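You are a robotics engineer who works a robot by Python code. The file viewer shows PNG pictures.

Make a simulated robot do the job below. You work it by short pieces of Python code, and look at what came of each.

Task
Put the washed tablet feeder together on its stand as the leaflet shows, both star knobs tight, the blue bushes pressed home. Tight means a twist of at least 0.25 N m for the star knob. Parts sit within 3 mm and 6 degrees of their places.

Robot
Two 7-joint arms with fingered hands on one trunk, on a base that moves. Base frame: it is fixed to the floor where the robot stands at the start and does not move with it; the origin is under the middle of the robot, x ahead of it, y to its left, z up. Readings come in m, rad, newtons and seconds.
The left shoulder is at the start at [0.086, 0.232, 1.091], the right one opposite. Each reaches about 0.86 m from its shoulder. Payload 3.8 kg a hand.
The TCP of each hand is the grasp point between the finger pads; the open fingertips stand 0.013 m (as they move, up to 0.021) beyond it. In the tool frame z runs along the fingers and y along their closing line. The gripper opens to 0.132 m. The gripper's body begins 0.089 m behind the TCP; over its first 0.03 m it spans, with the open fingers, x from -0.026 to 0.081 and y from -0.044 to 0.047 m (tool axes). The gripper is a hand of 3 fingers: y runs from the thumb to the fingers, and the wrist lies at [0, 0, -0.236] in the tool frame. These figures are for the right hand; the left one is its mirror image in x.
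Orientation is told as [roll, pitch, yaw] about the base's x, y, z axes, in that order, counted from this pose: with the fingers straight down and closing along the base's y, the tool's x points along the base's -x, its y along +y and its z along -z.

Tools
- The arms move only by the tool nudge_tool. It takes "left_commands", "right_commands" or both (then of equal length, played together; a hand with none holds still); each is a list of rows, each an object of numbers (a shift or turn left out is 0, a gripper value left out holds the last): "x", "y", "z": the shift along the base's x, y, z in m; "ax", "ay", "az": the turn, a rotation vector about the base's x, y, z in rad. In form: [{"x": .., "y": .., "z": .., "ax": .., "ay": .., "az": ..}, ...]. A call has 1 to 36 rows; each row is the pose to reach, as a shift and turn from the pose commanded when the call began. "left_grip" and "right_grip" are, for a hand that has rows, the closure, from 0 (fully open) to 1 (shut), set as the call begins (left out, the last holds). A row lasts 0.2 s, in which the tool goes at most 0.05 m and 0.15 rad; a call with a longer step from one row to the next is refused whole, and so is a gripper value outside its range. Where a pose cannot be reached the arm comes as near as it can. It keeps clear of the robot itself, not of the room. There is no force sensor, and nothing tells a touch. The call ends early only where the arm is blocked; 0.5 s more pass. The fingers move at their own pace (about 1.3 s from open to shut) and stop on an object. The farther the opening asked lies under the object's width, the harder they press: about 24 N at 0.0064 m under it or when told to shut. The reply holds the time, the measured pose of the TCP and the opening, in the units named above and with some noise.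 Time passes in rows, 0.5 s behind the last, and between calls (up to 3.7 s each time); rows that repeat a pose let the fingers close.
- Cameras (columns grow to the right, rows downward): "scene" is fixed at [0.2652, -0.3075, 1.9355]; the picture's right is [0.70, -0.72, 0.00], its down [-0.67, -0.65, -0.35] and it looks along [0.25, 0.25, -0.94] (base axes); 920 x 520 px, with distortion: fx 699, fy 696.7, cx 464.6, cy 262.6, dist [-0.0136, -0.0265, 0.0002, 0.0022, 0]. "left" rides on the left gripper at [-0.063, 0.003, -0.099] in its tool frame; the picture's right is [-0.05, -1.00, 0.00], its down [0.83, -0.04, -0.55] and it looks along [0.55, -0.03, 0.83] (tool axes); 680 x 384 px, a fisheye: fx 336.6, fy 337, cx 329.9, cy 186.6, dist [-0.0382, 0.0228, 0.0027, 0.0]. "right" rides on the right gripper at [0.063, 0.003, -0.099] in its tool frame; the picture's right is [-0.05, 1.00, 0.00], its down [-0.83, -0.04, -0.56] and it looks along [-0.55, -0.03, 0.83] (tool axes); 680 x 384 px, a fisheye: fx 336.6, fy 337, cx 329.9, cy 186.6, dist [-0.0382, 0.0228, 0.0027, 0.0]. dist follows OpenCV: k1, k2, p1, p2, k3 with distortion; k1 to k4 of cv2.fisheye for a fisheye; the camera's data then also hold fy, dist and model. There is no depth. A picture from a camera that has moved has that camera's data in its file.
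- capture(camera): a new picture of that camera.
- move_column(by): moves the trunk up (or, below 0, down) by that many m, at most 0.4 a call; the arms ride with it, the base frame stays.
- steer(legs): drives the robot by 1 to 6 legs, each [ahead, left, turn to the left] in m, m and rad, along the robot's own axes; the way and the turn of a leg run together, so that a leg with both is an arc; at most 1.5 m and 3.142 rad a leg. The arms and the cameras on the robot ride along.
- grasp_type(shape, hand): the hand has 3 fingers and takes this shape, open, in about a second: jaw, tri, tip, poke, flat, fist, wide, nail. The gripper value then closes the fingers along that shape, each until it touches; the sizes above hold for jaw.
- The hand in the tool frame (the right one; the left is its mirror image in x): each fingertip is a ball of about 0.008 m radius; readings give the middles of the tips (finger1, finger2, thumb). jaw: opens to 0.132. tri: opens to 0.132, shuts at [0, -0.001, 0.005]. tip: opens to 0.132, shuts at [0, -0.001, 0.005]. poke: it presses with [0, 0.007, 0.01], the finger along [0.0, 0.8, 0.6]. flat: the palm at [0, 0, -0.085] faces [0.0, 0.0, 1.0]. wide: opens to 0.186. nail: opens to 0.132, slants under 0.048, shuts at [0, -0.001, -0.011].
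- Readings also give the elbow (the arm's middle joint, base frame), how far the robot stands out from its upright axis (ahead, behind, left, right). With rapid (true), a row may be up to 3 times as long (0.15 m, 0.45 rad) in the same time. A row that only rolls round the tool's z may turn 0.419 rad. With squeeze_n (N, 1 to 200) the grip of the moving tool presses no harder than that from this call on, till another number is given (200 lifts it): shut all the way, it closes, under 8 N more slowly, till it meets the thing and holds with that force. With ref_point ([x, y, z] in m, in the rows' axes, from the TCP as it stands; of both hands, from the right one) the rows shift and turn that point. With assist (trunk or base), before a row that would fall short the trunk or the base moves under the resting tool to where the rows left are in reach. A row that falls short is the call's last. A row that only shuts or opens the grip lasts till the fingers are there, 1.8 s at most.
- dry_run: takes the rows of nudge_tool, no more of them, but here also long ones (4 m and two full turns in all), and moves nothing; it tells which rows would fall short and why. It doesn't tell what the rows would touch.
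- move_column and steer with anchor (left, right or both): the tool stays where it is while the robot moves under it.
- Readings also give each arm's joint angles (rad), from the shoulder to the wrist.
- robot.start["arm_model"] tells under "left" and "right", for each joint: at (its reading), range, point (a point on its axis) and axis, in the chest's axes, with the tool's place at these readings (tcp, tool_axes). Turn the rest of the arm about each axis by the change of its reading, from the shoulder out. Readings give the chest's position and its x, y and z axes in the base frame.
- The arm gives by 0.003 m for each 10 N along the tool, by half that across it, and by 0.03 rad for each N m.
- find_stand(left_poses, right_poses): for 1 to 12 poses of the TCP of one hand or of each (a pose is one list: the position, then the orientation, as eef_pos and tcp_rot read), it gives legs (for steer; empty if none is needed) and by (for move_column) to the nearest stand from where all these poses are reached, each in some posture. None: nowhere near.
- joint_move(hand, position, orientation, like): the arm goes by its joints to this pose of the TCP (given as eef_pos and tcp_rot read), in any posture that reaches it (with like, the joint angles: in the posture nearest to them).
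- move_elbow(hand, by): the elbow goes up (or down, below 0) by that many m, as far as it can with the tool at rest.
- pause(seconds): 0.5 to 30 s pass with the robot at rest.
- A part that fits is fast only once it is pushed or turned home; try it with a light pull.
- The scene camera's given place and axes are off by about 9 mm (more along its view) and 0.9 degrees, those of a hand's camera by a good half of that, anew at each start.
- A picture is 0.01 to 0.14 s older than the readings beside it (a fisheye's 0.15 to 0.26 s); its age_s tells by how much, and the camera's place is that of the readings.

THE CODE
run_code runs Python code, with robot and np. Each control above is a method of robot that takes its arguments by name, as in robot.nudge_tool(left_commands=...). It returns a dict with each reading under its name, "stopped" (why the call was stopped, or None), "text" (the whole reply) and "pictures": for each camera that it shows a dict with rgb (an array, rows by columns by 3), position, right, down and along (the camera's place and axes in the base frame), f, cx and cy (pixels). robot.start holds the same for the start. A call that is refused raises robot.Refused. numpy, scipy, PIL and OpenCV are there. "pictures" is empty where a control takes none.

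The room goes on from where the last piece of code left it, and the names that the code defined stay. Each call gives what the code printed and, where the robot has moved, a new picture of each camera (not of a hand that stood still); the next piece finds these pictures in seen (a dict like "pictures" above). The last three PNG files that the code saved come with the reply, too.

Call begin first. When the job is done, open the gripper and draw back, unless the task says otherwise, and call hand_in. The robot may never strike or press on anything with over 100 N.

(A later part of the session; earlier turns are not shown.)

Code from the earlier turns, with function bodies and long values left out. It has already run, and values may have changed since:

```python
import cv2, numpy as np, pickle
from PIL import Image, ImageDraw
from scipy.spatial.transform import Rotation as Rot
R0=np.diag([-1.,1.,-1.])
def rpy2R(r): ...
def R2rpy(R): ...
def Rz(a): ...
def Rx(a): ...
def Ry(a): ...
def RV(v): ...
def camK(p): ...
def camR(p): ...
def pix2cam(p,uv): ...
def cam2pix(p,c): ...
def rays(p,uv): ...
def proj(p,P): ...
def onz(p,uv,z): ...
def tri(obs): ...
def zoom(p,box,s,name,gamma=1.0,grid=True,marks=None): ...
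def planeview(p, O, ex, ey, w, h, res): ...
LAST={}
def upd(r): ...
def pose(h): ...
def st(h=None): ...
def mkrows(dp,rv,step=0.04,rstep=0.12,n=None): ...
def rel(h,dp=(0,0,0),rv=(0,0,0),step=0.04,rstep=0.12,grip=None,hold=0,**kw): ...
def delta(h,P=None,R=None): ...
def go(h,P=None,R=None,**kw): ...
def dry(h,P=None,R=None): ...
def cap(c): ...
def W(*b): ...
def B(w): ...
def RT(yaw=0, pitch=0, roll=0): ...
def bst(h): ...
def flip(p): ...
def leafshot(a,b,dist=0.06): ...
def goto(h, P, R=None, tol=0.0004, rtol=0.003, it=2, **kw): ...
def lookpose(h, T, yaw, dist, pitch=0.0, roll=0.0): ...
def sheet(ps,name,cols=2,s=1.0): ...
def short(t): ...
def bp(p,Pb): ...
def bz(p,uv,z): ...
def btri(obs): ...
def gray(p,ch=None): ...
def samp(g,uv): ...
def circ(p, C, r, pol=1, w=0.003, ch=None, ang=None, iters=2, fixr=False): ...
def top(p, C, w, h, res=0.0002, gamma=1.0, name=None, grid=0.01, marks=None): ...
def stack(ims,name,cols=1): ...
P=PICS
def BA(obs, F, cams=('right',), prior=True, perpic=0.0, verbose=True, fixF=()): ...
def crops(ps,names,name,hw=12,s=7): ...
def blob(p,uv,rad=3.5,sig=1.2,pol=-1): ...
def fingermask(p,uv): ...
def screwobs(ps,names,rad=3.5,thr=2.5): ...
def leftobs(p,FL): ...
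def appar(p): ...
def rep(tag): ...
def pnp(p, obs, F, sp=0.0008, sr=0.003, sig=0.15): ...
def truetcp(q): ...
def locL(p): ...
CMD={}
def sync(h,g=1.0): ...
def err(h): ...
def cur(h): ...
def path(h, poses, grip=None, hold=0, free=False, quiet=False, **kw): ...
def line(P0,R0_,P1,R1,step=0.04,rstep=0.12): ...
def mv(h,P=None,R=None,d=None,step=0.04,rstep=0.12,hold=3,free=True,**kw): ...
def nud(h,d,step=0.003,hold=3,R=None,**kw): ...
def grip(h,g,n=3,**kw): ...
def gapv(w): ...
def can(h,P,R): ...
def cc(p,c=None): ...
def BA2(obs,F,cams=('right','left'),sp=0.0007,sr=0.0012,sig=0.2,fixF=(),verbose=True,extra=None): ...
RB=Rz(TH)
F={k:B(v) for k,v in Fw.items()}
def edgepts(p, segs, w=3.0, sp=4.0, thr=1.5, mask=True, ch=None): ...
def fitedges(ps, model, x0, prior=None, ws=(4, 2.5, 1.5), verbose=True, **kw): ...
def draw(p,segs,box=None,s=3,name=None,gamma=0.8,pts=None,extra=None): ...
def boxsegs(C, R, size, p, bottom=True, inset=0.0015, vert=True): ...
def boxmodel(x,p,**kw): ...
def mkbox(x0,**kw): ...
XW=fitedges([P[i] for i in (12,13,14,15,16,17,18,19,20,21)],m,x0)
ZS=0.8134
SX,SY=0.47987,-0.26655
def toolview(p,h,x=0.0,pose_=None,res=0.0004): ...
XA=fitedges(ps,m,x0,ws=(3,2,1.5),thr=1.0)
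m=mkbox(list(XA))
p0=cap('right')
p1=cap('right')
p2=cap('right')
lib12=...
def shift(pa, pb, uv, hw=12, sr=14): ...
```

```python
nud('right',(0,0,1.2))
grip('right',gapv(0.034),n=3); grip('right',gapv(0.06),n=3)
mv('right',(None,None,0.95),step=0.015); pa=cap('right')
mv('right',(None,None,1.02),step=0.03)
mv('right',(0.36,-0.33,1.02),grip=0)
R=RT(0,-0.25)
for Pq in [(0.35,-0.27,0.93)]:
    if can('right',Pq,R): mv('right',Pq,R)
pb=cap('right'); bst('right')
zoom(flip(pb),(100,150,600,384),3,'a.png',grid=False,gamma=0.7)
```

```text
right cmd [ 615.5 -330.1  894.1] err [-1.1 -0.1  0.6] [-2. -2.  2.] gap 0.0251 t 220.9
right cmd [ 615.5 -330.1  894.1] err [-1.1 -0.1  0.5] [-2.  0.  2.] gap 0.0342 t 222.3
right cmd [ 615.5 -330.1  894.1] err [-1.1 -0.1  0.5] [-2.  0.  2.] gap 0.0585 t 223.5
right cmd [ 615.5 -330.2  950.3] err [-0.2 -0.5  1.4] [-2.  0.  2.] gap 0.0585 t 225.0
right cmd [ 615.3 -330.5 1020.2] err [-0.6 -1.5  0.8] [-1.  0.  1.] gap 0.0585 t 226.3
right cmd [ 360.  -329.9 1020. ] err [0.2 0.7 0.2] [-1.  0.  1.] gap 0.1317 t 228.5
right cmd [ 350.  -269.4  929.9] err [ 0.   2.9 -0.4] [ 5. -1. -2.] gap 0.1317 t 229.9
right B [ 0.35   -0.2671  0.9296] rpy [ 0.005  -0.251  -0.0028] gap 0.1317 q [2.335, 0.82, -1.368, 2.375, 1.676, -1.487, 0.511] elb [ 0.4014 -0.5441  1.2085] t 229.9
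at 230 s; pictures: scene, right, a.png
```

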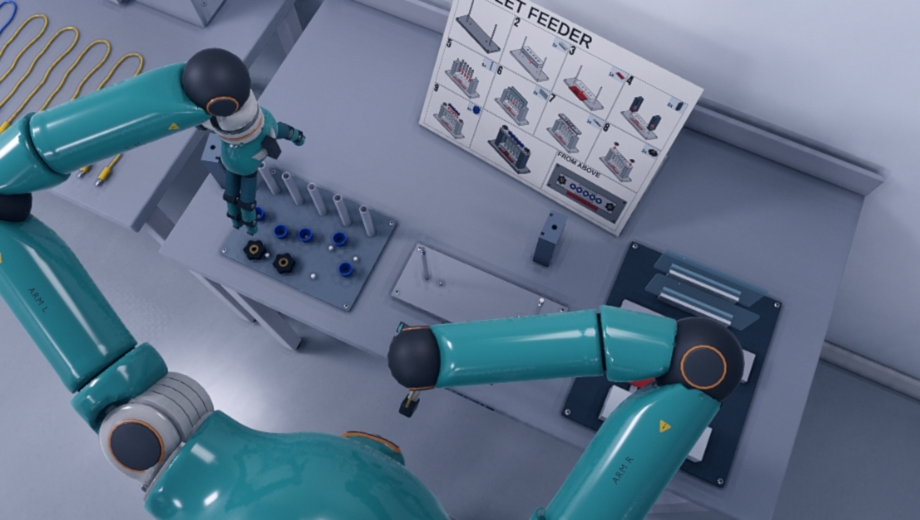

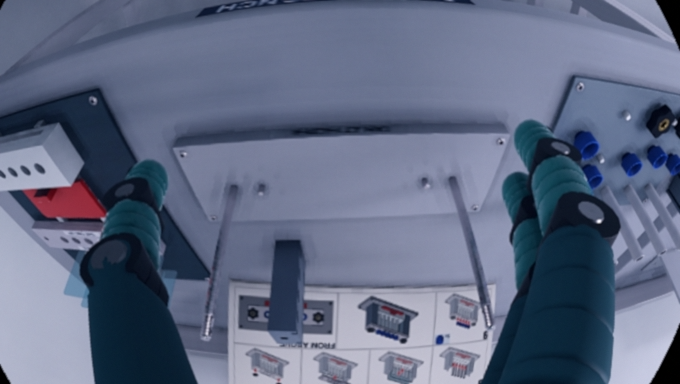

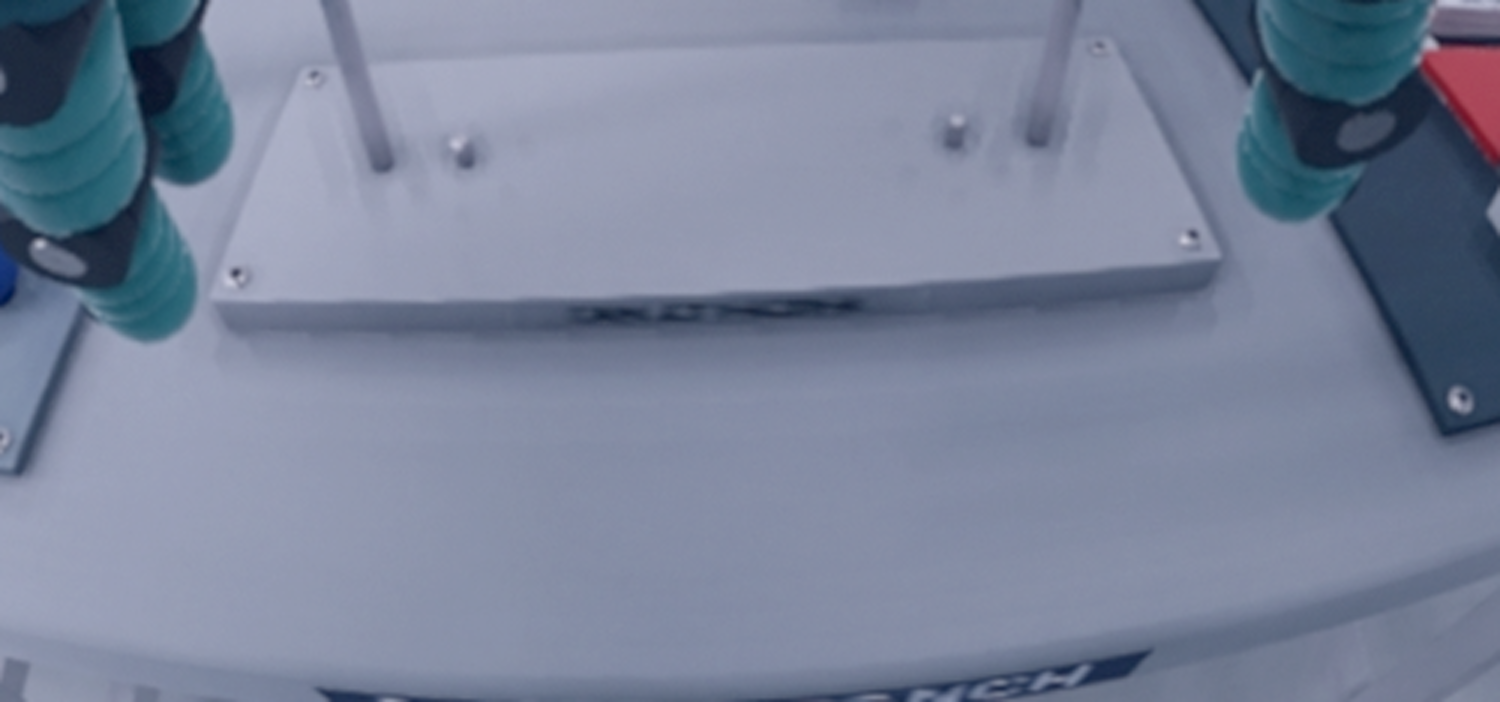

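```python
ps=[P[i] for i in (12,13,14,15,16,17,18,19,20,21)]
x0=[484.7,-597,818.7,0,62,124,3]; m=mkbox(x0,bottom=False,vert=False,inset=0.007); XR=fitedges(ps,m,x0,ws=(3,2,1.5),ch=(1,-0.5,-0.5))
x0=[458.7,-597,836,0,10,30,17]; m2=mkbox(x0,bottom=False,vert=False); XTab=fitedges(ps,m2,x0,ws=(3,2,1.5),thr=0.8)
stack([draw(P[i],m(XR,P[i])+m2(XTab,P[i]),s=4) for i in (13,14,19,20)],'a.png',cols=2)
lib13=r'''
def locate(p,names=('aFL','aBL','aFR','aBR','s0','s1','l0','l1'),circs=(),verbose=True,rad=3.0):
    # refine the picture's pose from fixed marks; stores p['dc']
    p['dc']=np.zeros(6)
    for it in range(2):
        ob=screwobs([p],names,rad=rad if it==0 else 1.3)
        for n,r0 in circs:
            uv=bp(p,F[n])[0]
            if not(5<uv[0]<675 and 5<uv[1]<379) or fingermask(p,uv): continue
            c=circ(p,F[n],r0)
            if c is not None and c[2]<0.2 and abs(c[1]-r0)<0.0008: ob.append((p,n,bp(p,c[0])[0],1))
        if not ob: print('no marks'); return p
        q=pnp(p,ob,F,sp=0.0007,sr=0.0012); p['dc']=q['dx']
    if verbose: print('loc',p['id'],[o[1] for o in ob],(q['dx']*1000).round(1),'res',round(q['res'],2))
    return p
def side(p,C,w,h,axis='x',res=0.0002,gamma=0.8,grid=0.005,name=None):
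    # view of the vertical plane through C: axis 'x' = plane x=const (y to the left), 'y' = plane y=const (x to the right)
    ex=np.array([0,-1.,0]) if axis=='x' else np.array([1.,0,0]); k=1 if axis=='x' else 0
    O=np.array(C,float)-ex*w/2+np.array([0,0,h/2])
    im=planeview(cc(p),W(O),W(ex),np.array([0,0,-1.]),w,h,res); im=(255*(im/255.)**gamma).astype(np.uint8)
    I=Image.fromarray(im); D=ImageDraw.Draw(I)
    for y in np.arange(np.ceil((C[k]-w/2)/grid),(C[k]+w/2)/grid)*grid:
        X=(y-O[k])/ex[k]/res; D.line([X,0,X,8],fill=(255,255,0)); D.text((X+2,8),'%d'%round(y*1000),fill=(255,255,0))
    for z in np.arange(np.ceil((O[2]-h)/grid),O[2]/grid)*grid:
        Y=(O[2]-z)/res; D.line([0,Y,8,Y],fill=(255,255,0)); D.text((10,Y-5),'%d'%round(z*1000),fill=(255,255,0))
    if name: I.save(name)
    return I
'''
open('lib13.py','w').write(lib13); exec(lib13)
locate(pb)
stack([side(pb,(SX,SY+0.085,0.82),0.05,0.03,res=0.0001),side(pb,(SX,SY-0.085,0.82),0.05,0.03,res=0.0001),side(pb,(SX,SY+0.097,0.935),0.05,0.05,res=0.0001),side(pb,(SX,SY-0.097,0.935),0.05,0.05,res=0.0001)],'b.png',cols=2)
```

```text
fit [ 484.7  -596.53  820.84    0.97   61.51  123.14    3.  ] sd [ 0.02  0.02  0.05  0.53  0.04  0.06 20.  ] n 785 med px 0.17
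fit [ 458.96 -596.42  839.38   10.52    9.59   27.75   17.  ] sd [ 0.04  0.09  0.12  5.23  0.08  0.17 20.  ] n 166 med px 0.26
loc 129 ['aFL', 'aBL', 'aFR', 'aBR', 's0', 'l0', 'l1'] [-1.   1.  -0.7 -1.7 -0.5  0.5] res 0.15
at 230 s; pictures: a.png, b.png
```

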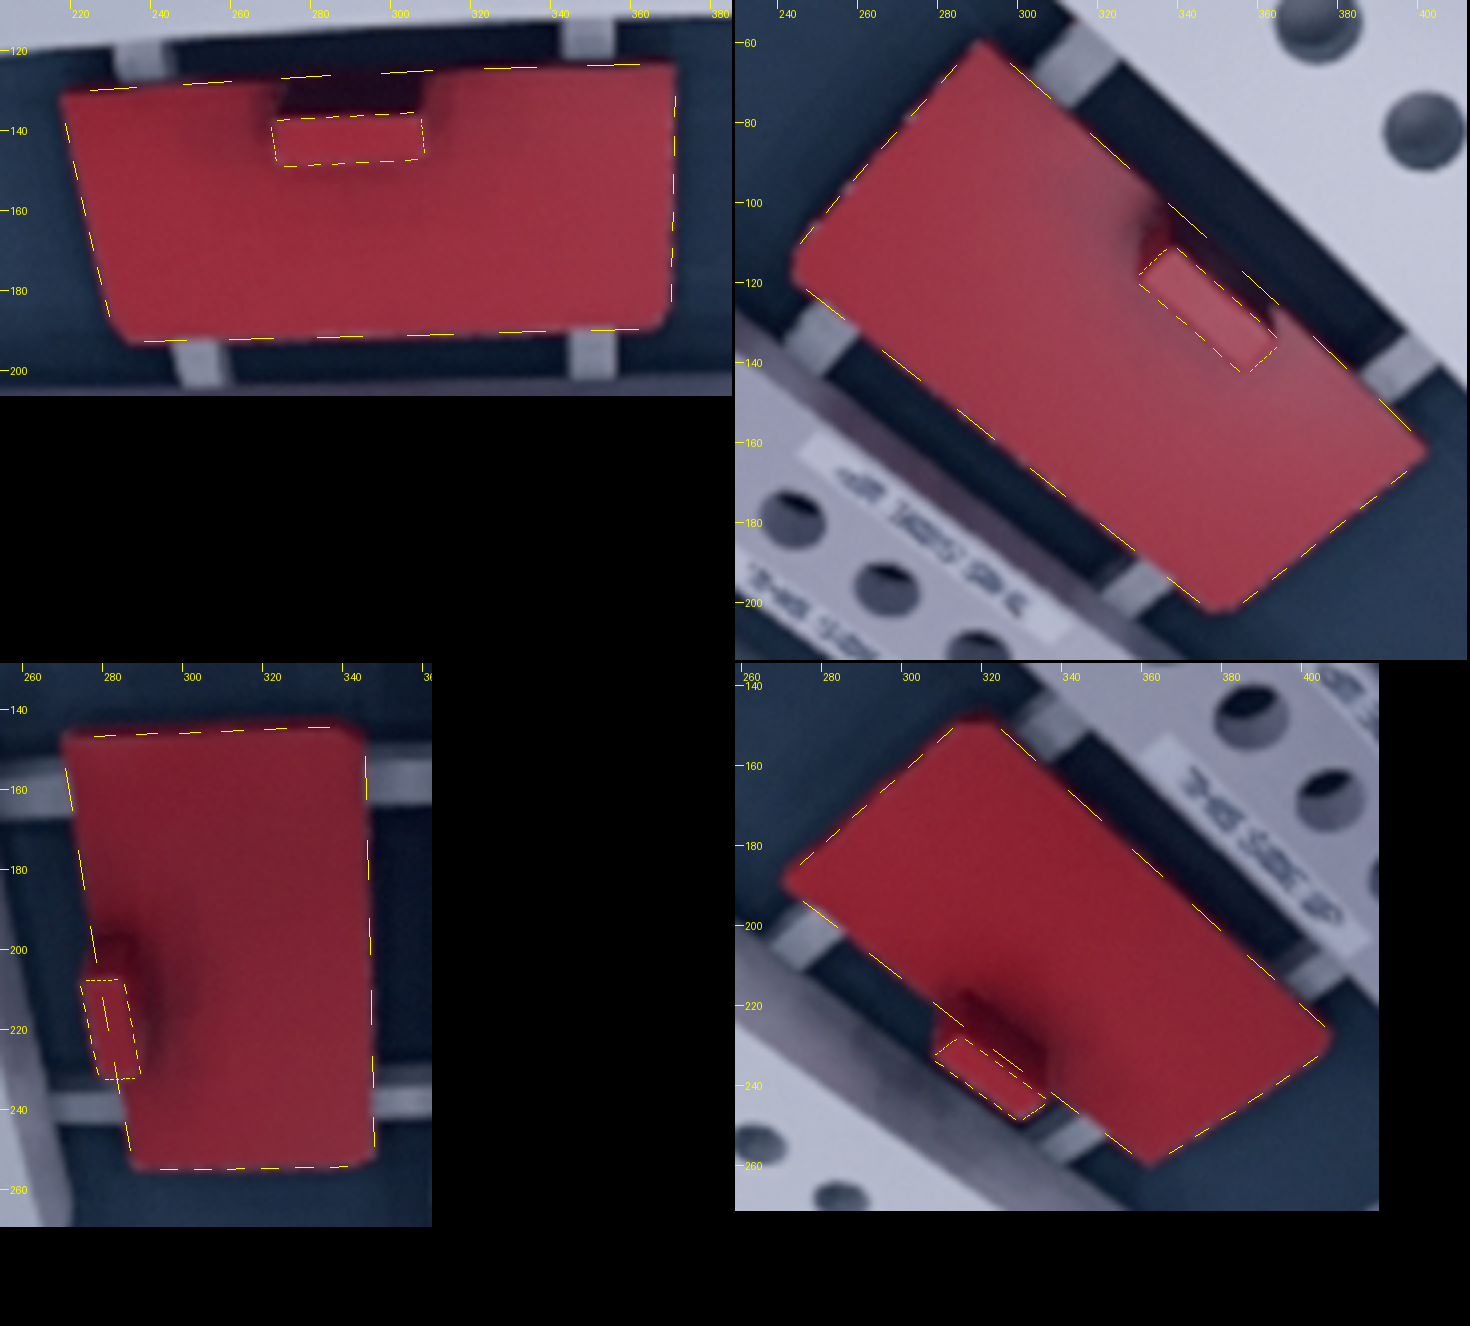

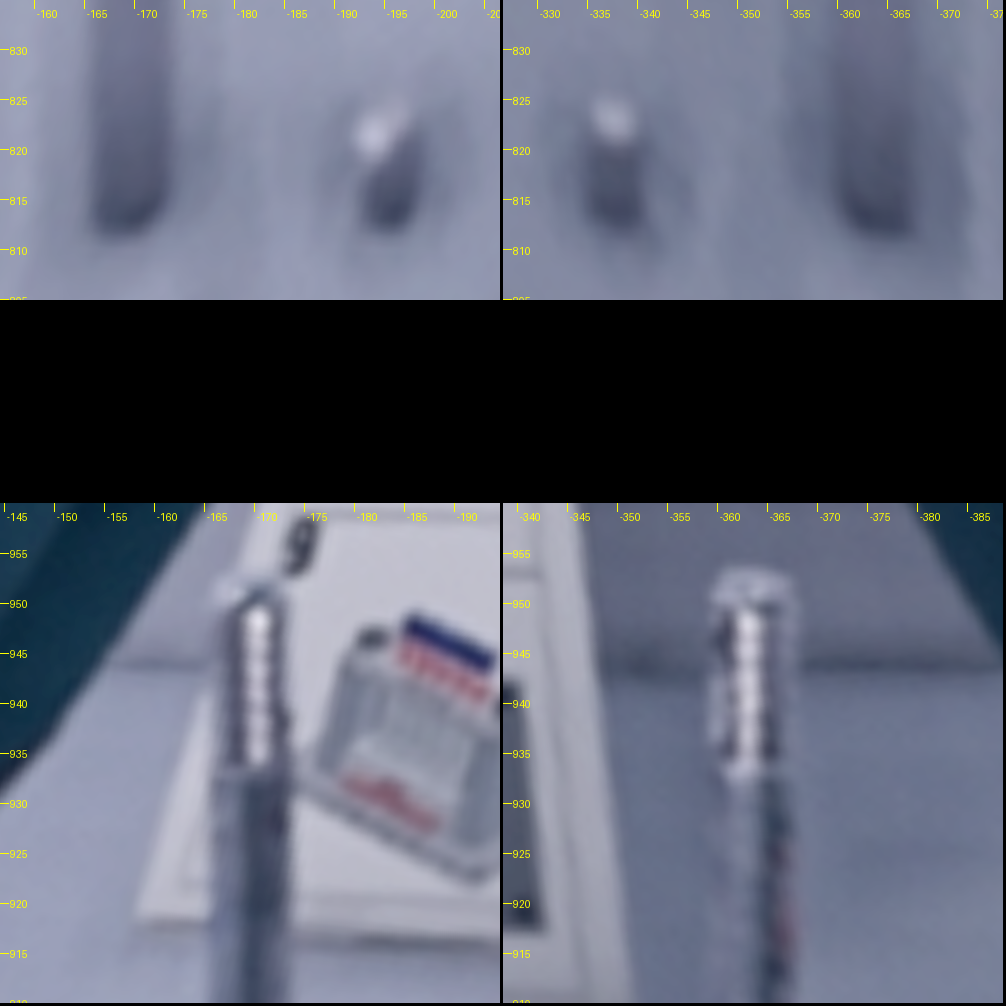

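```python
mv('right',(0.36,-0.33,1.02),RT(0))
G=np.array([0.4082-0.0008,-0.5966+0.021,0.8417])
mv('right',(0.42,-0.52,1.02),RT(np.pi/2),grip=gapv(0.06))
if can('right',G,RT(np.pi/2)):
    mv('right',(G[0],G[1],0.93)); mv('right',(G[0],G[1],0.872),step=0.02)
p=cap('right'); locate(p,circs=[('w%d'%i,0.0071) for i in range(5)]); mW=mkbox(list(XW))
t,Rt=truetcp(cc(p)); print(t*1000,R2rpy(RB.T@Rt)); bst('right'); print(LAST['right_fingertips'])
draw(p,mW(XW,p),box=(100,0,600,384),s=2,name='a.png')
```

```text
right cmd [ 359.5 -330.4 1020.2] err [-2.3 -2.2  1.2] [3. 2. 2.] gap 0.1317 t 231.2
right cmd [ 419.9 -520.2 1020.3] err [-0.5 -1.   1.7] [-4.  0. -1.] gap 0.0599 t 234.7
right cmd [ 407.4 -575.9  930.1] err [ 0.1 -1.7  0.3] [-2.  1. -2.] gap 0.06 t 236.0
right cmd [ 407.9 -576.   871.9] err [ 2.7 -1.9 -0.4] [-2.  1. -2.] gap 0.06 t 237.3
loc 130 ['aFR', 'aBR', 's0', 's1', 'w0', 'w1', 'w2', 'w3'] [-0.3 -0.4 -0.8  0.1  0.6 -0.7] res 0.09
[ 408.3842 -577.8126  871.7621] [0.     0.0043 1.5704]
right B [ 0.4101 -0.5775  0.8716] rpy [0.001  0.003  1.5682] gap 0.06 q [1.541, 1.808, -1.07, 2.258, 1.74, -1.407, -2.264] elb [ 0.1973 -0.7851  1.1518] t 237.3
[[0.0125, 0.0379, 0.0051], [-0.0118, 0.038, 0.0058], [-0.0002, -0.0389, 0.0041]]
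at 237 s; pictures: scene, right, a.png
```

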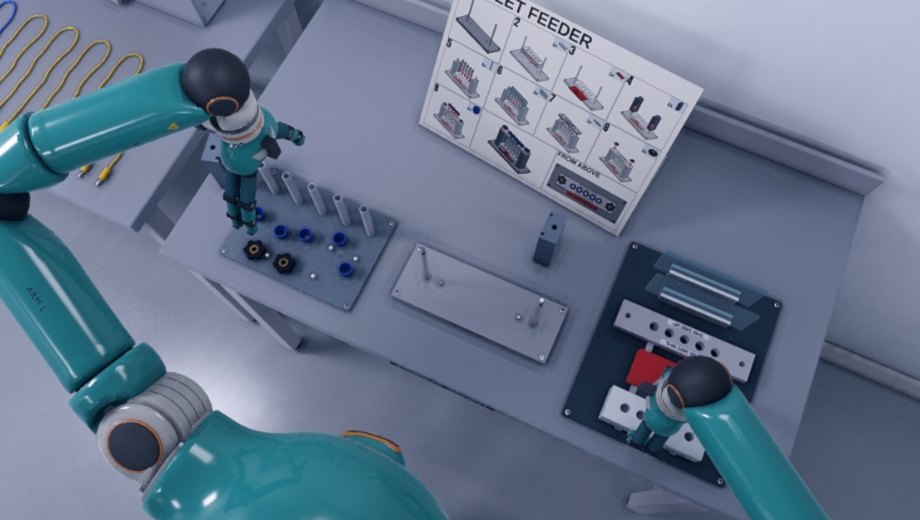

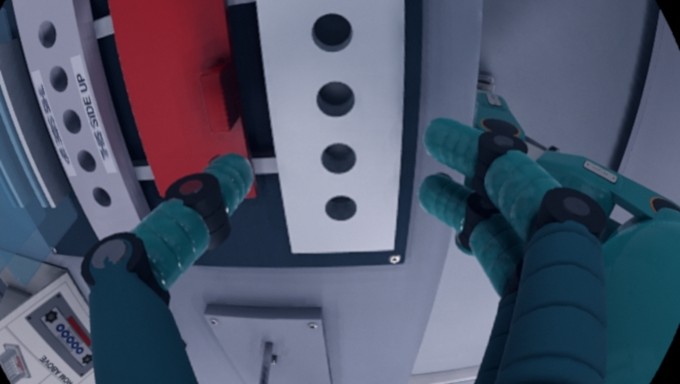

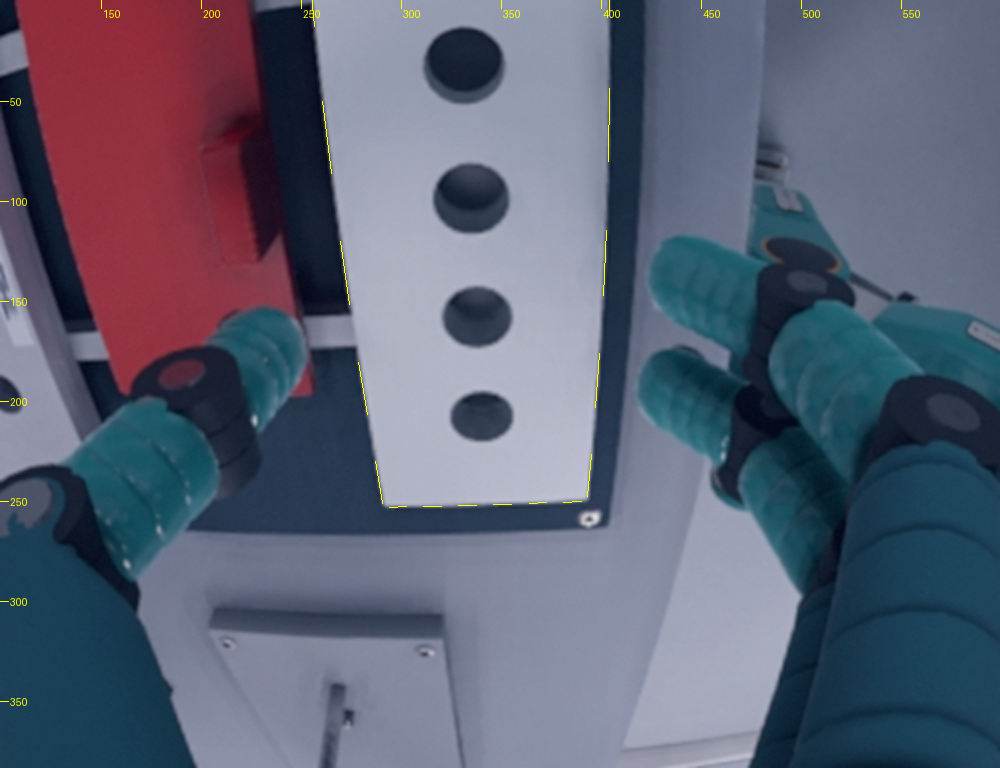

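```python
lib14=r'''
def vsync(h,p,gr=0.7):
    t,Rt=truetcp(cc(p)); d=t-B(CMD[h][0]); rv=Rot.from_matrix(Rt@CMD[h][1].T).as_rotvec()
    print('  vision TCP',(t*1000).round(1),'cmd off',(d*1000).round(1),(B(rv)*1000).round(1))
    CMD[h]=[W(t),RV(rv*gr)@CMD[h][1]]
'''
open('lib14.py','w').write(lib14); exec(lib14)
vsync('right',p)
G[0]=0.4073
mv('right',(G[0],G[1],0.86),RT(np.pi/2),free=False,step=0.01)
mv('right',G,step=0.005,free=False)
p=cap('right'); locate(p,circs=[('w%d'%i,0.0071) for i in range(5)]); print(truetcp(cc(p))[0]*1000)
grip('right',1.0,n=6,squeeze_n=24); print(LAST['right_fingertips'])
p0=cap('right')
nud('right',(0,0,20),step=0.005); p1=cap('right'); print(shift(p0,p1,(336,140),hw=24),shift(p0,p1,(340,255),hw=20))
```

```text
vision TCP [ 408.4 -577.8  871.8] cmd off [ 0.5 -1.8 -0.2] [-2.7 -0.3  0.6]
right cmd [ 407.3 -575.6  860. ] err [-0.3  0.8 -0.5] [-3.  1. -3.] gap 0.06 t 238.4
right cmd [ 407.3 -575.6  841.7] err [0.2 3.  0.6] [-3.  1. -3.] gap 0.06 t 239.9
loc 131 ['aFR', 'aBR', 's0', 's1', 'w0', 'w1', 'w2'] [-0.1  0.9 -0.3  0.8 -1.3 -1.3] res 0.15
[ 406.7075 -573.4756  841.8103]
right cmd [ 407.3 -575.6  841.7] err [0.3 2.9 0.2] [-4.  1. -1.] gap 0.0463 t 241.7
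[[0.012, 0.0305, 0.0047], [-0.0121, 0.0308, 0.0049], [0.0002, -0.033, 0.0042]]
right cmd [ 407.3 -575.6  861.7] err [0.4 2.9 0. ] [-1. -1. -5.] gap 0.0463 t 243.2
[ 0.03 -2.89  1.  ] [0.11 1.53 0.99]
at 243 s; pictures: scene, right
```

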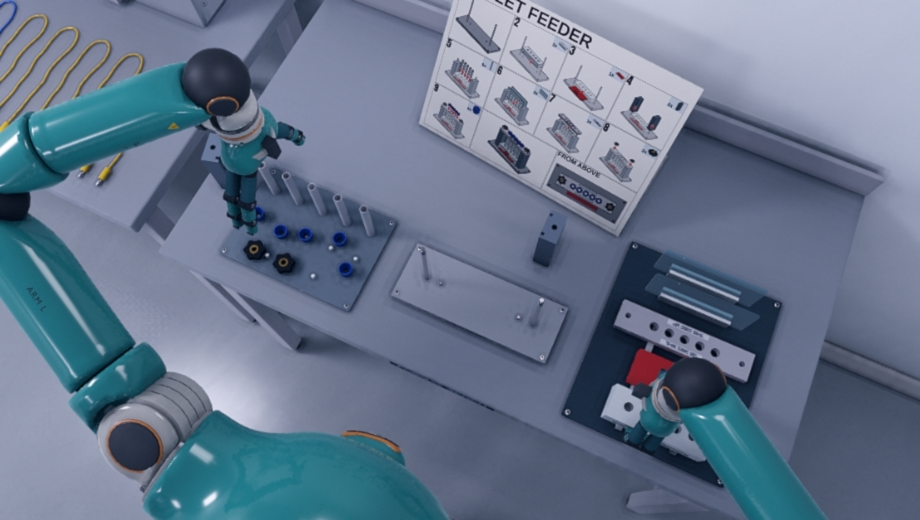

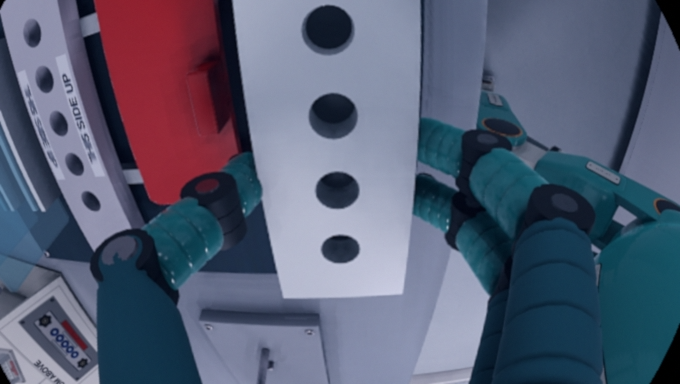

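```python
lib15=r'''
def ring(c,r,n=12,a0=0,a1=2*np.pi):
    a=np.linspace(a0,a1,n+1); r2=r/np.cos((a1-a0)/n/2)**(2/3.)
    Pn=np.array(c,float)+np.c_[r2*np.cos(a),r2*np.sin(a),0*a]
    return [(Pn[i],Pn[i+1]) for i in range(n)]
def xf(segs,C,R): return [(C+R@np.array(s[0]),C+R@np.array(s[1]))+((None if s[2] is None else (R@np.array(s[2][0]),s[2][1]),) if len(s)>2 else ()) for s in segs]
def localbox(C,R,size,p,off=(0,0,0),**kw):
    return [(R.T@(a-C),R.T@(b-C)) for a,b in boxsegs(C+R@np.array(off,float),R,size,p,**kw)]
def fitpose(ps,segfn,C,R,prior=(5,5,5,50,50,50),verbose=False,**kw):
    # segfn(p,C,R)-> segments in the part's frame. C,R in the bench frame
    loc={p['id']:segfn(p,C,R) for p in ps}
    def m(x,p): return xf(loc[p['id']],C+x[:3]/1000,RV(x[3:]/1000)@R)
    x=fitedges(ps,m,np.zeros(6),prior=prior,verbose=verbose,**kw)
    return C+x[:3]/1000,RV(x[3:]/1000)@R
def rvm(R): return (Rot.from_matrix(R).as_rotvec()*1000).round(1)
def show(tag,C,R,C0=None,R0_=None):
    print(tag,((C-(0 if C0 is None else np.array(C0)))*1000).round(2),'rot',rvm(R if R0_ is None else R@R0_.T))
def tohand(p,C,R):
    t,Rt=truetcp(cc(p)); Rb=RB.T@Rt; return Rb.T@(C-t),Rb.T@R
def fromhand(hp,t,Rt):
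    Rb=RB.T@Rt; return t+Rb@hp[0],Rb@hp[1]
def frompic(hp,p): return fromhand(hp,*truetcp(cc(p)))
def tcpfor(hp,C,R):
    Rb=R@hp[1].T; return np.array(C)-Rb@hp[0],RB@Rb
def segW(p,C,R):
    s=localbox(C,R,(0.0522,0.160,0.030),p)
    for i in range(5): s+=ring((0,0.026*(2-i),0),0.0071)
    return s
'''
open('lib15.py','w').write(lib15); exec(lib15)
locate(p0,names=('aFR','aBR','s1')); C,R=fitpose([p0],segW,XW[:3]/1000,np.eye(3),verbose=True); show('on tray',C,R,XW[:3]/1000); h0=tohand(p0,C,R); print(h0[0]*1000)
C,R=fitpose([p1],segW,*frompic(h0,p1),verbose=True,ws=(6,3,1.5)); show('lifted',C,R); h1=tohand(p1,C,R); print(h1[0]*1000,rvm(h1[1]@h0[1].T))
upd(robot.pause(seconds=3)); p2=cap('right')
C,R=fitpose([p2],segW,*frompic(h1,p2),verbose=True); h2=tohand(p2,C,R); print(h2[0]*1000,rvm(h2[1]@h0[1].T))
draw(p2,xf(segW(p2,C,R),C,R),box=(180,0,500,330),s=3,name='a.png')
```

```text
loc 132 ['aFR', 'aBR', 's1'] [-0.2  0.6 -0.2  0.  -1.  -2. ] res 0.15
fit [-0.98 -0.14 -0.49  1.67 -2.58  6.3 ] sd [0.02 0.03 0.06 0.81 2.54 0.48] n 187 med px 0.18
on tray [-0.98 -0.14 -0.49] rot [ 1.7 -2.6  6.3]
[22.9933 -0.2988 -3.9257]
fit [-0.03 -0.29 -1.49 49.88 -5.46 -0.87] sd [0.02 0.04 0.07 1.01 2.87 0.52] n 192 med px 0.23
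lifted [ 407.39 -597.61  865.34] rot [52.8 -7.4  5.2]
[23.2797 -0.2741 -2.434 ] [  5.4 -49.9   0.8]
fit [ 0.01 -0.01  0.01 -0.2   0.68  0.17] sd [0.02 0.04 0.07 1.   2.82 0.53] n 191 med px 0.21
[23.2889 -0.28   -2.4392] [  4.8 -49.7   0.6]
at 246 s; pictures: scene, a.png
```

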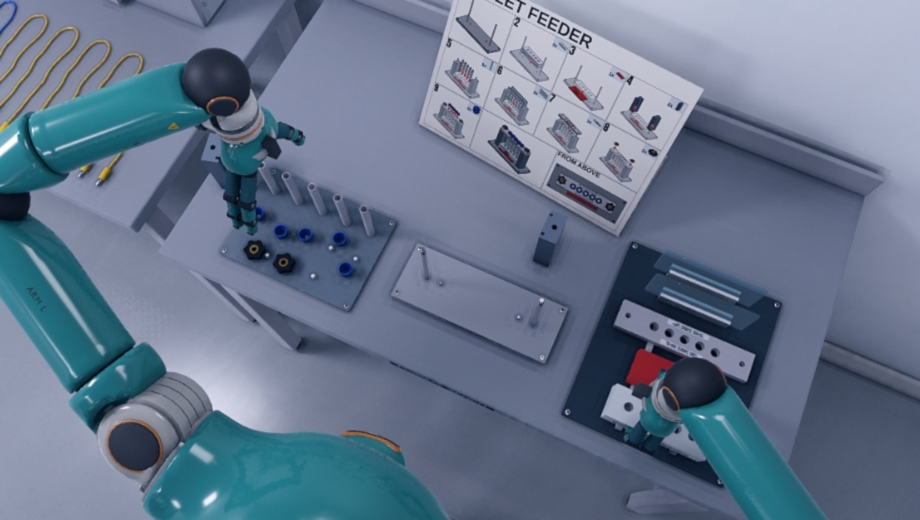

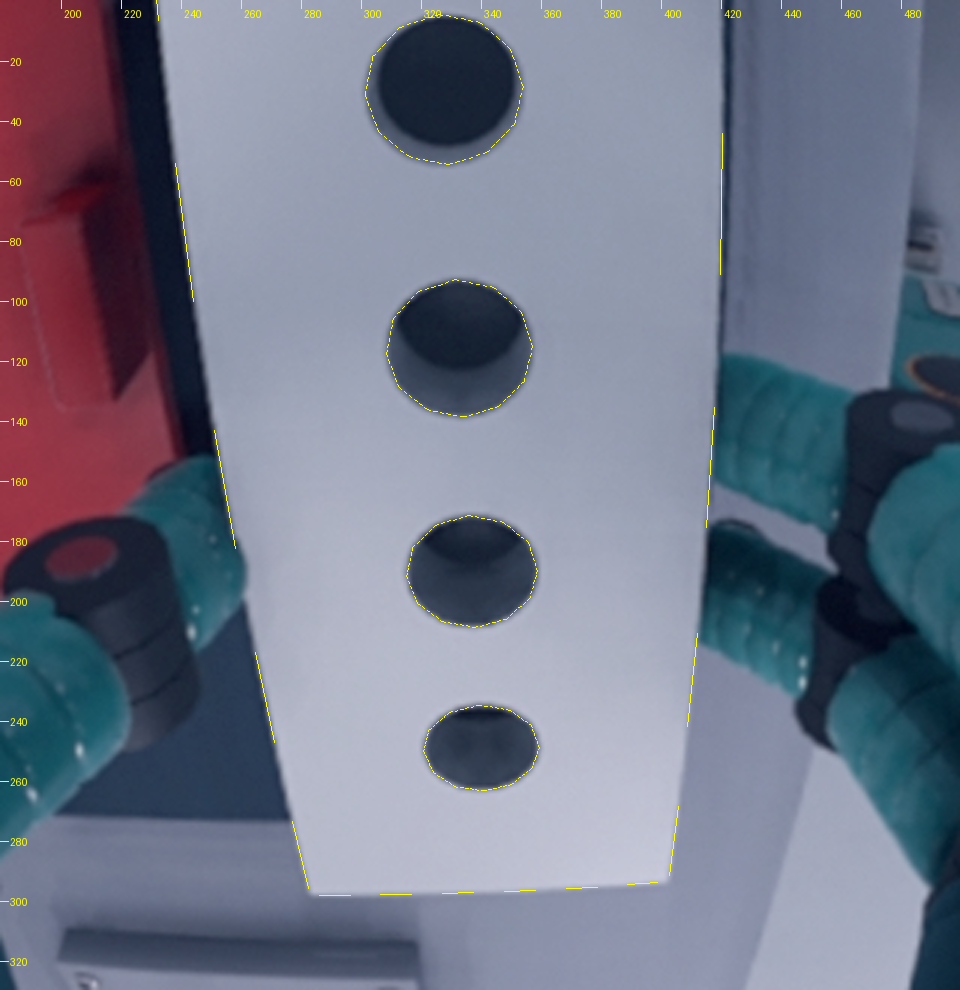

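```python
HW=h2
CW=np.array([SX,SY,ZS+0.030])
Pf,Rf=tcpfor(HW,CW,np.eye(3)); print(Pf,R2rpy(RB.T@Rf))
mv('right',(None,None,1.005),step=0.025)
mv('right',(Pf[0],Pf[1],1.005),Rf,step=0.03)
mv('right',(Pf[0],Pf[1],Pf[2]+0.03),step=0.02)
RLo=RB@Rz(2.3)@Ry(0.15)@R0
mv('left',(0.38,-0.05,1.02),RLo)
if can('left',(0.385,-0.125,0.91),RLo):
    mv('left',(0.385,-0.125,1.0)); mv('left',(0.385,-0.125,0.91),step=0.03)
pl=cap('left'); pr=cap('right'); locate(pl); locate(pr)
C,R=fitpose([pr],segW,*frompic(HW,pr),verbose=True); show('right cam',C,R,CW); HW=tohand(pr,C,R); print(HW[0]*1000)
C2,R2=fitpose([pl],segW,C,R,verbose=True); show('left cam',C2,R2,CW)
draw(pl,xf(segW(pl,C2,R2),C2,R2),box=(150,0,550,300),s=3,name='a.png')
```

```text
[ 0.4797 -0.2434  0.8397] [0.0081 0.0544 1.5651]
right cmd [ 407.3 -575.2 1005.3] err [-0.2  2.   1.3] [ 1.  2. -3.] gap 0.0463 t 248.1
right cmd [ 479.7 -243.3 1004.5] err [-0.1  0.7 -2.4] [ 7. -4.  3.] gap 0.0461 t 251.3
right cmd [ 480.  -242.9  869.7] err [ 1.4  2.4 -0. ] [ 6. -1.  3.] gap 0.0461 t 253.4
left cmd [ 379.9  -50.  1020. ] err [-0.6 -0.1  0. ] [ 6. -0. -4.] gap 0.1322 t 255.5
left cmd [ 384.9 -124.9  999.8] err [-0.4  0.5 -1.2] [ 2. -0. -2.] gap 0.1322 t 256.7
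left cmd [ 385.1 -125.   910.1] err [ 0.5 -0.1  0.4] [ 1. -0. -1.] gap 0.1322 t 257.9
loc 135 ['aFL', 'aBL', 'aFR', 'l1'] [ 0.8  0.2  0.3 -0.6 -0.2  0.9] res 0.17
loc 136 ['aFL', 'l0', 'l1'] [ 0.5  0.8  0.1  0.  -0.4 -0. ] res 0.15
fit [ 0.18 -0.33 -1.37 45.23  0.28  0.86] sd [0.02 0.03 0.07 0.96 2.48 0.61] n 188 med px 0.24
right cam [ 0.73  1.05 28.8 ] rot [53.2 -3.3  4.5]
[23.5551 -0.4712 -1.0519]
fit [ 0.39 -0.51 -0.36 -3.53 -2.35 -2.54] sd [0.19 0.25 0.18 1.59 2.35 1.51] n 155 med px 0.14
left cam [ 1.13  0.54 28.44] rot [49.6 -5.7  2. ]
at 258 s; pictures: scene, right, left, a.png
```

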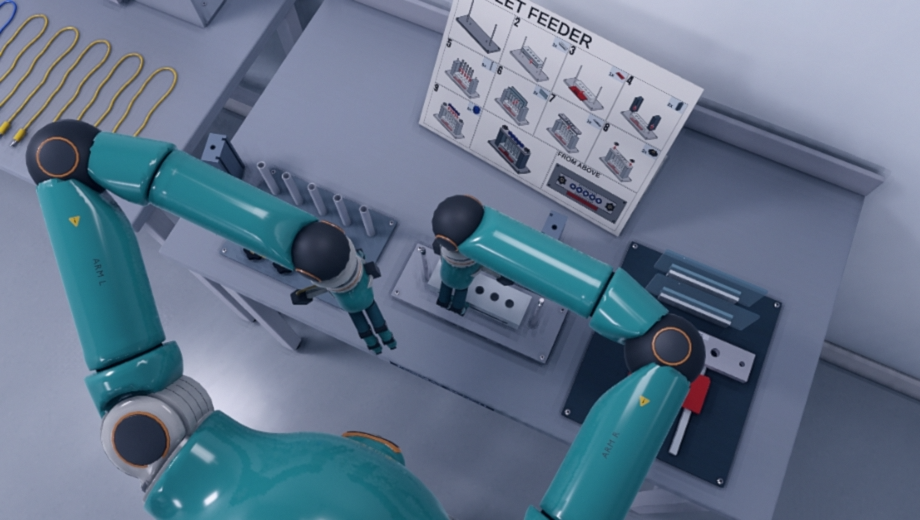

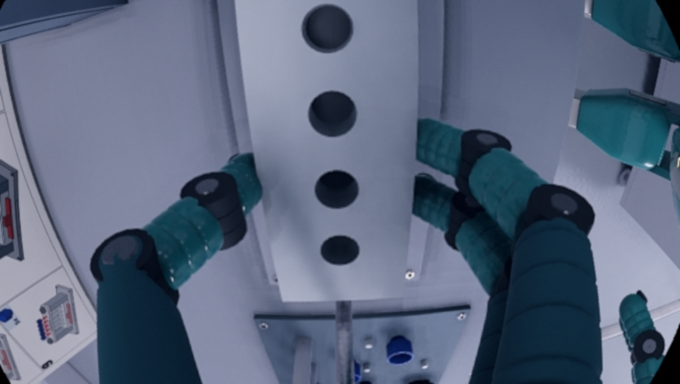

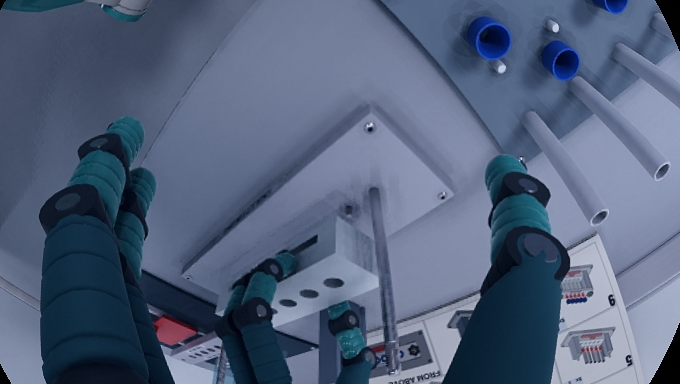

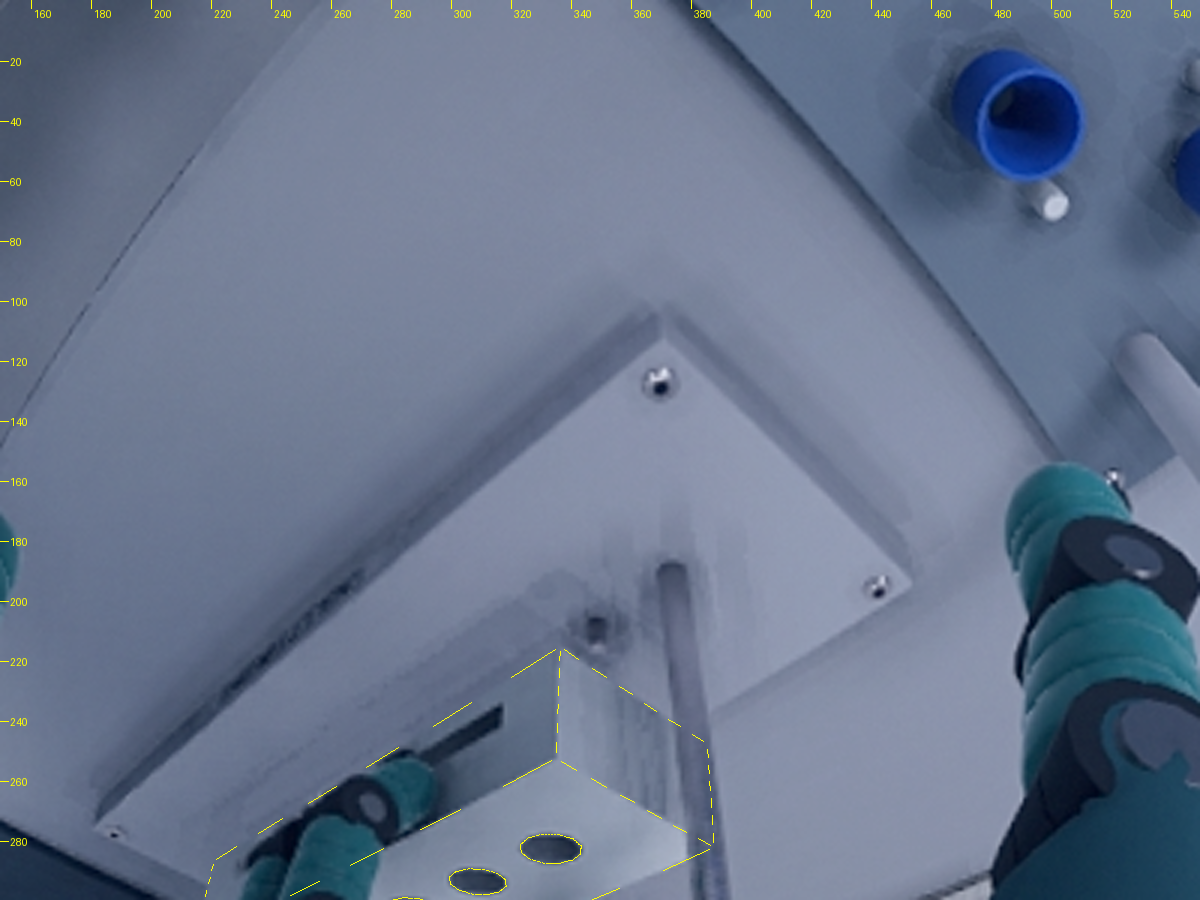

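```python
lib16=r'''
def correct(h,C,R,Ct,Rt_,step=0.003,rstep=0.03,hold=3,**kw):
    # move the hand so that the held part goes from (C,R) to (Ct,Rt_)  (bench frame)
    t,Rt=cur(h); dR=Rt_@R.T
    return mv(h,np.array(Ct)+dR@(t-C),RB@dR@RB.T@Rt,step=step,rstep=rstep,hold=hold,free=False,**kw)
def avgpose(*a):
    return np.mean([x[0] for x in a],0),Rot.from_matrix(np.array([x[1] for x in a])).mean().as_matrix()
'''
open('lib16.py','w').write(lib16); exec(lib16)
def measW(Cg,Rg):
    global HW,pl,pr
    pl=cap('left'); pr=cap('right'); locate(pl,verbose=False); locate(pr,verbose=False)
    C,R=fitpose([pr],segW,*frompic(HW,pr)); show('right cam',C,R,CW); HW=tohand(pr,C,R); print('   in hand',HW[0]*1000)
    C2,R2=fitpose([pl],segW,C,R); show('left cam ',C2,R2,CW)
    return avgpose((C,R),(C2,R2))
C,R=avgpose((C,R),(C2,R2))
correct('right',C,R,CW+[0,0,0.013],np.eye(3))
C,R=measW(None,None)
```

```text
right cmd [ 479.1 -243.9  852.9] err [-0.4  1.7 -1.2] [ 3. -2. -4.] gap 0.0461 t 259.8
right cam [-0.81  0.16 12.73] rot [-5.1  0.7 -4. ]
   in hand [23.2675 -0.517  -0.9617]
left cam  [-1.06 -1.07 12.74] rot [ -6.4   1.2 -10.8]
at 260 s; pictures: scene, right
```

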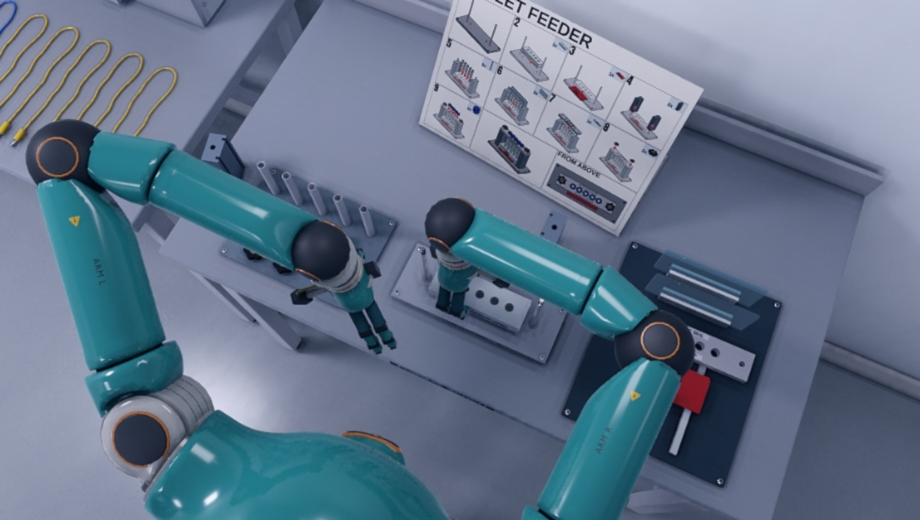

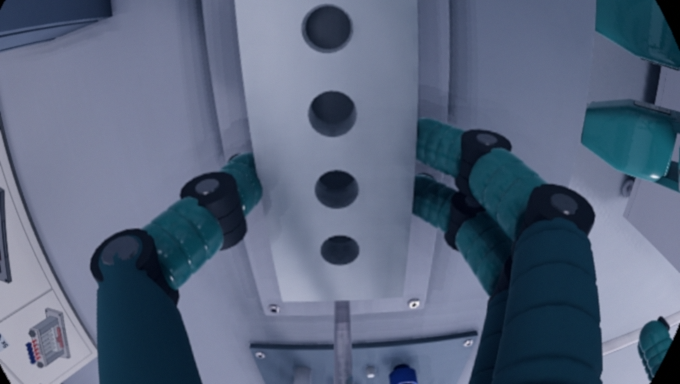

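```python
correct('right',C,R,CW+[0,0,0.010],np.eye(3))
C,R=measW(None,None)
correct('right',C,R,CW+[0,0,0.006],np.eye(3),step=0.0015)
C,R=measW(None,None)
```

```text
right cmd [ 479.9 -243.4  850.3] err [-0.1  1.7  0.8] [-2. -1. -3.] gap 0.0461 t 260.7
right cam [-0.02  0.58 10.64] rot [-2.7  1.4  4. ]
   in hand [23.2705 -0.5088 -0.9916]
left cam  [ 0.14 -0.52 10.55] rot [-3.3 -0.2 -0. ]
right cmd [ 479.9 -243.4  845.8] err [-0.2  1.2 -1. ] [-5. -1. -1.] gap 0.0461 t 262.2
right cam [0.38 1.54 4.39] rot [-3.1  5.   4.8]
   in hand [23.2839 -0.5316 -1.042 ]
left cam  [ 0.33 -0.05  4.89] rot [-1.7  3.4  4.6]
at 262 s; pictures: scene, right
```

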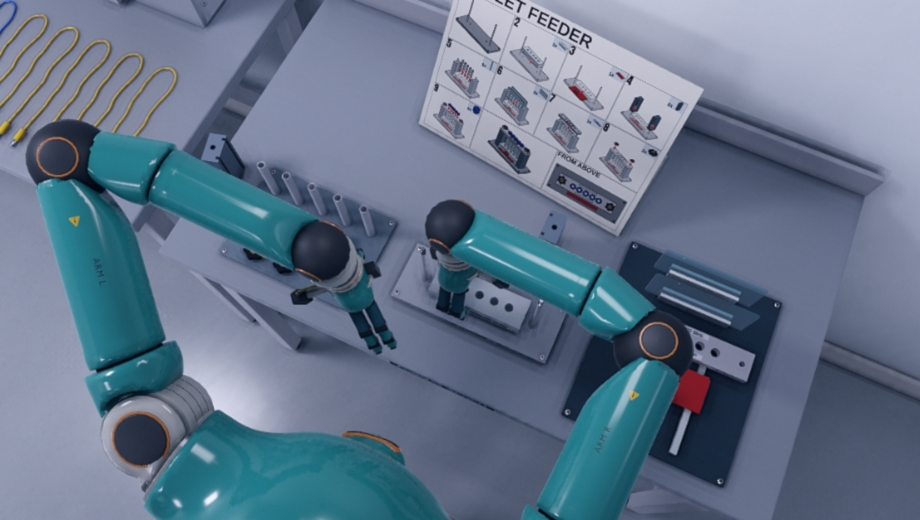

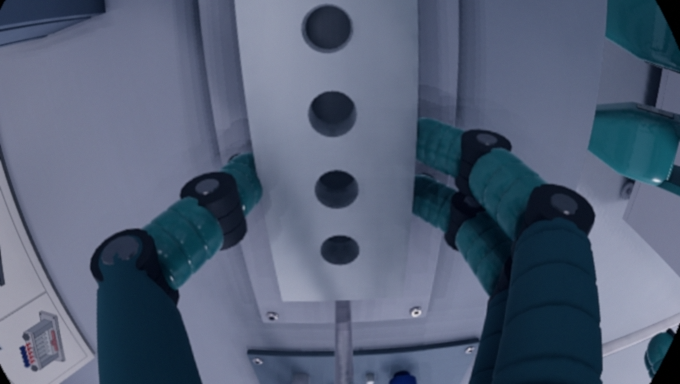

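```python
nud('right',(-0.2,-0.2,-4.5),step=0.0015); C,R=measW(None,None)
nud('right',(0,0,-2),step=0.001); C,R=measW(None,None)
draw(pl,xf(segW(pl,CW,np.eye(3)),CW,np.eye(3)),box=(160,90,480,330),s=4,name='a.png')
```

```text
right cmd [ 479.7 -243.6  841.3] err [0.1 1.9 1.2] [-5. -1. -1.] gap 0.0461 t 263.7
right cam [-0.06  0.53  1.15] rot [3.9 9.6 2.1]
   in hand [23.3067 -0.6017 -0.8862]
left cam  [-0.41 -0.56  1.56] rot [ 0.7 -1.3 -2.9]
right cmd [ 479.7 -243.6  839.3] err [0.3 0.5 1.5] [-5. -2. -1.] gap 0.0461 t 264.8
right cam [-0.24  0.46  0.68] rot [-0.7  0.2  1.8]
   in hand [23.3077 -0.538  -1.1691]
left cam  [ 0.01 -0.46  0.52] rot [ 3.7 -0.2  2.7]
at 265 s; pictures: scene, right, a.png
```

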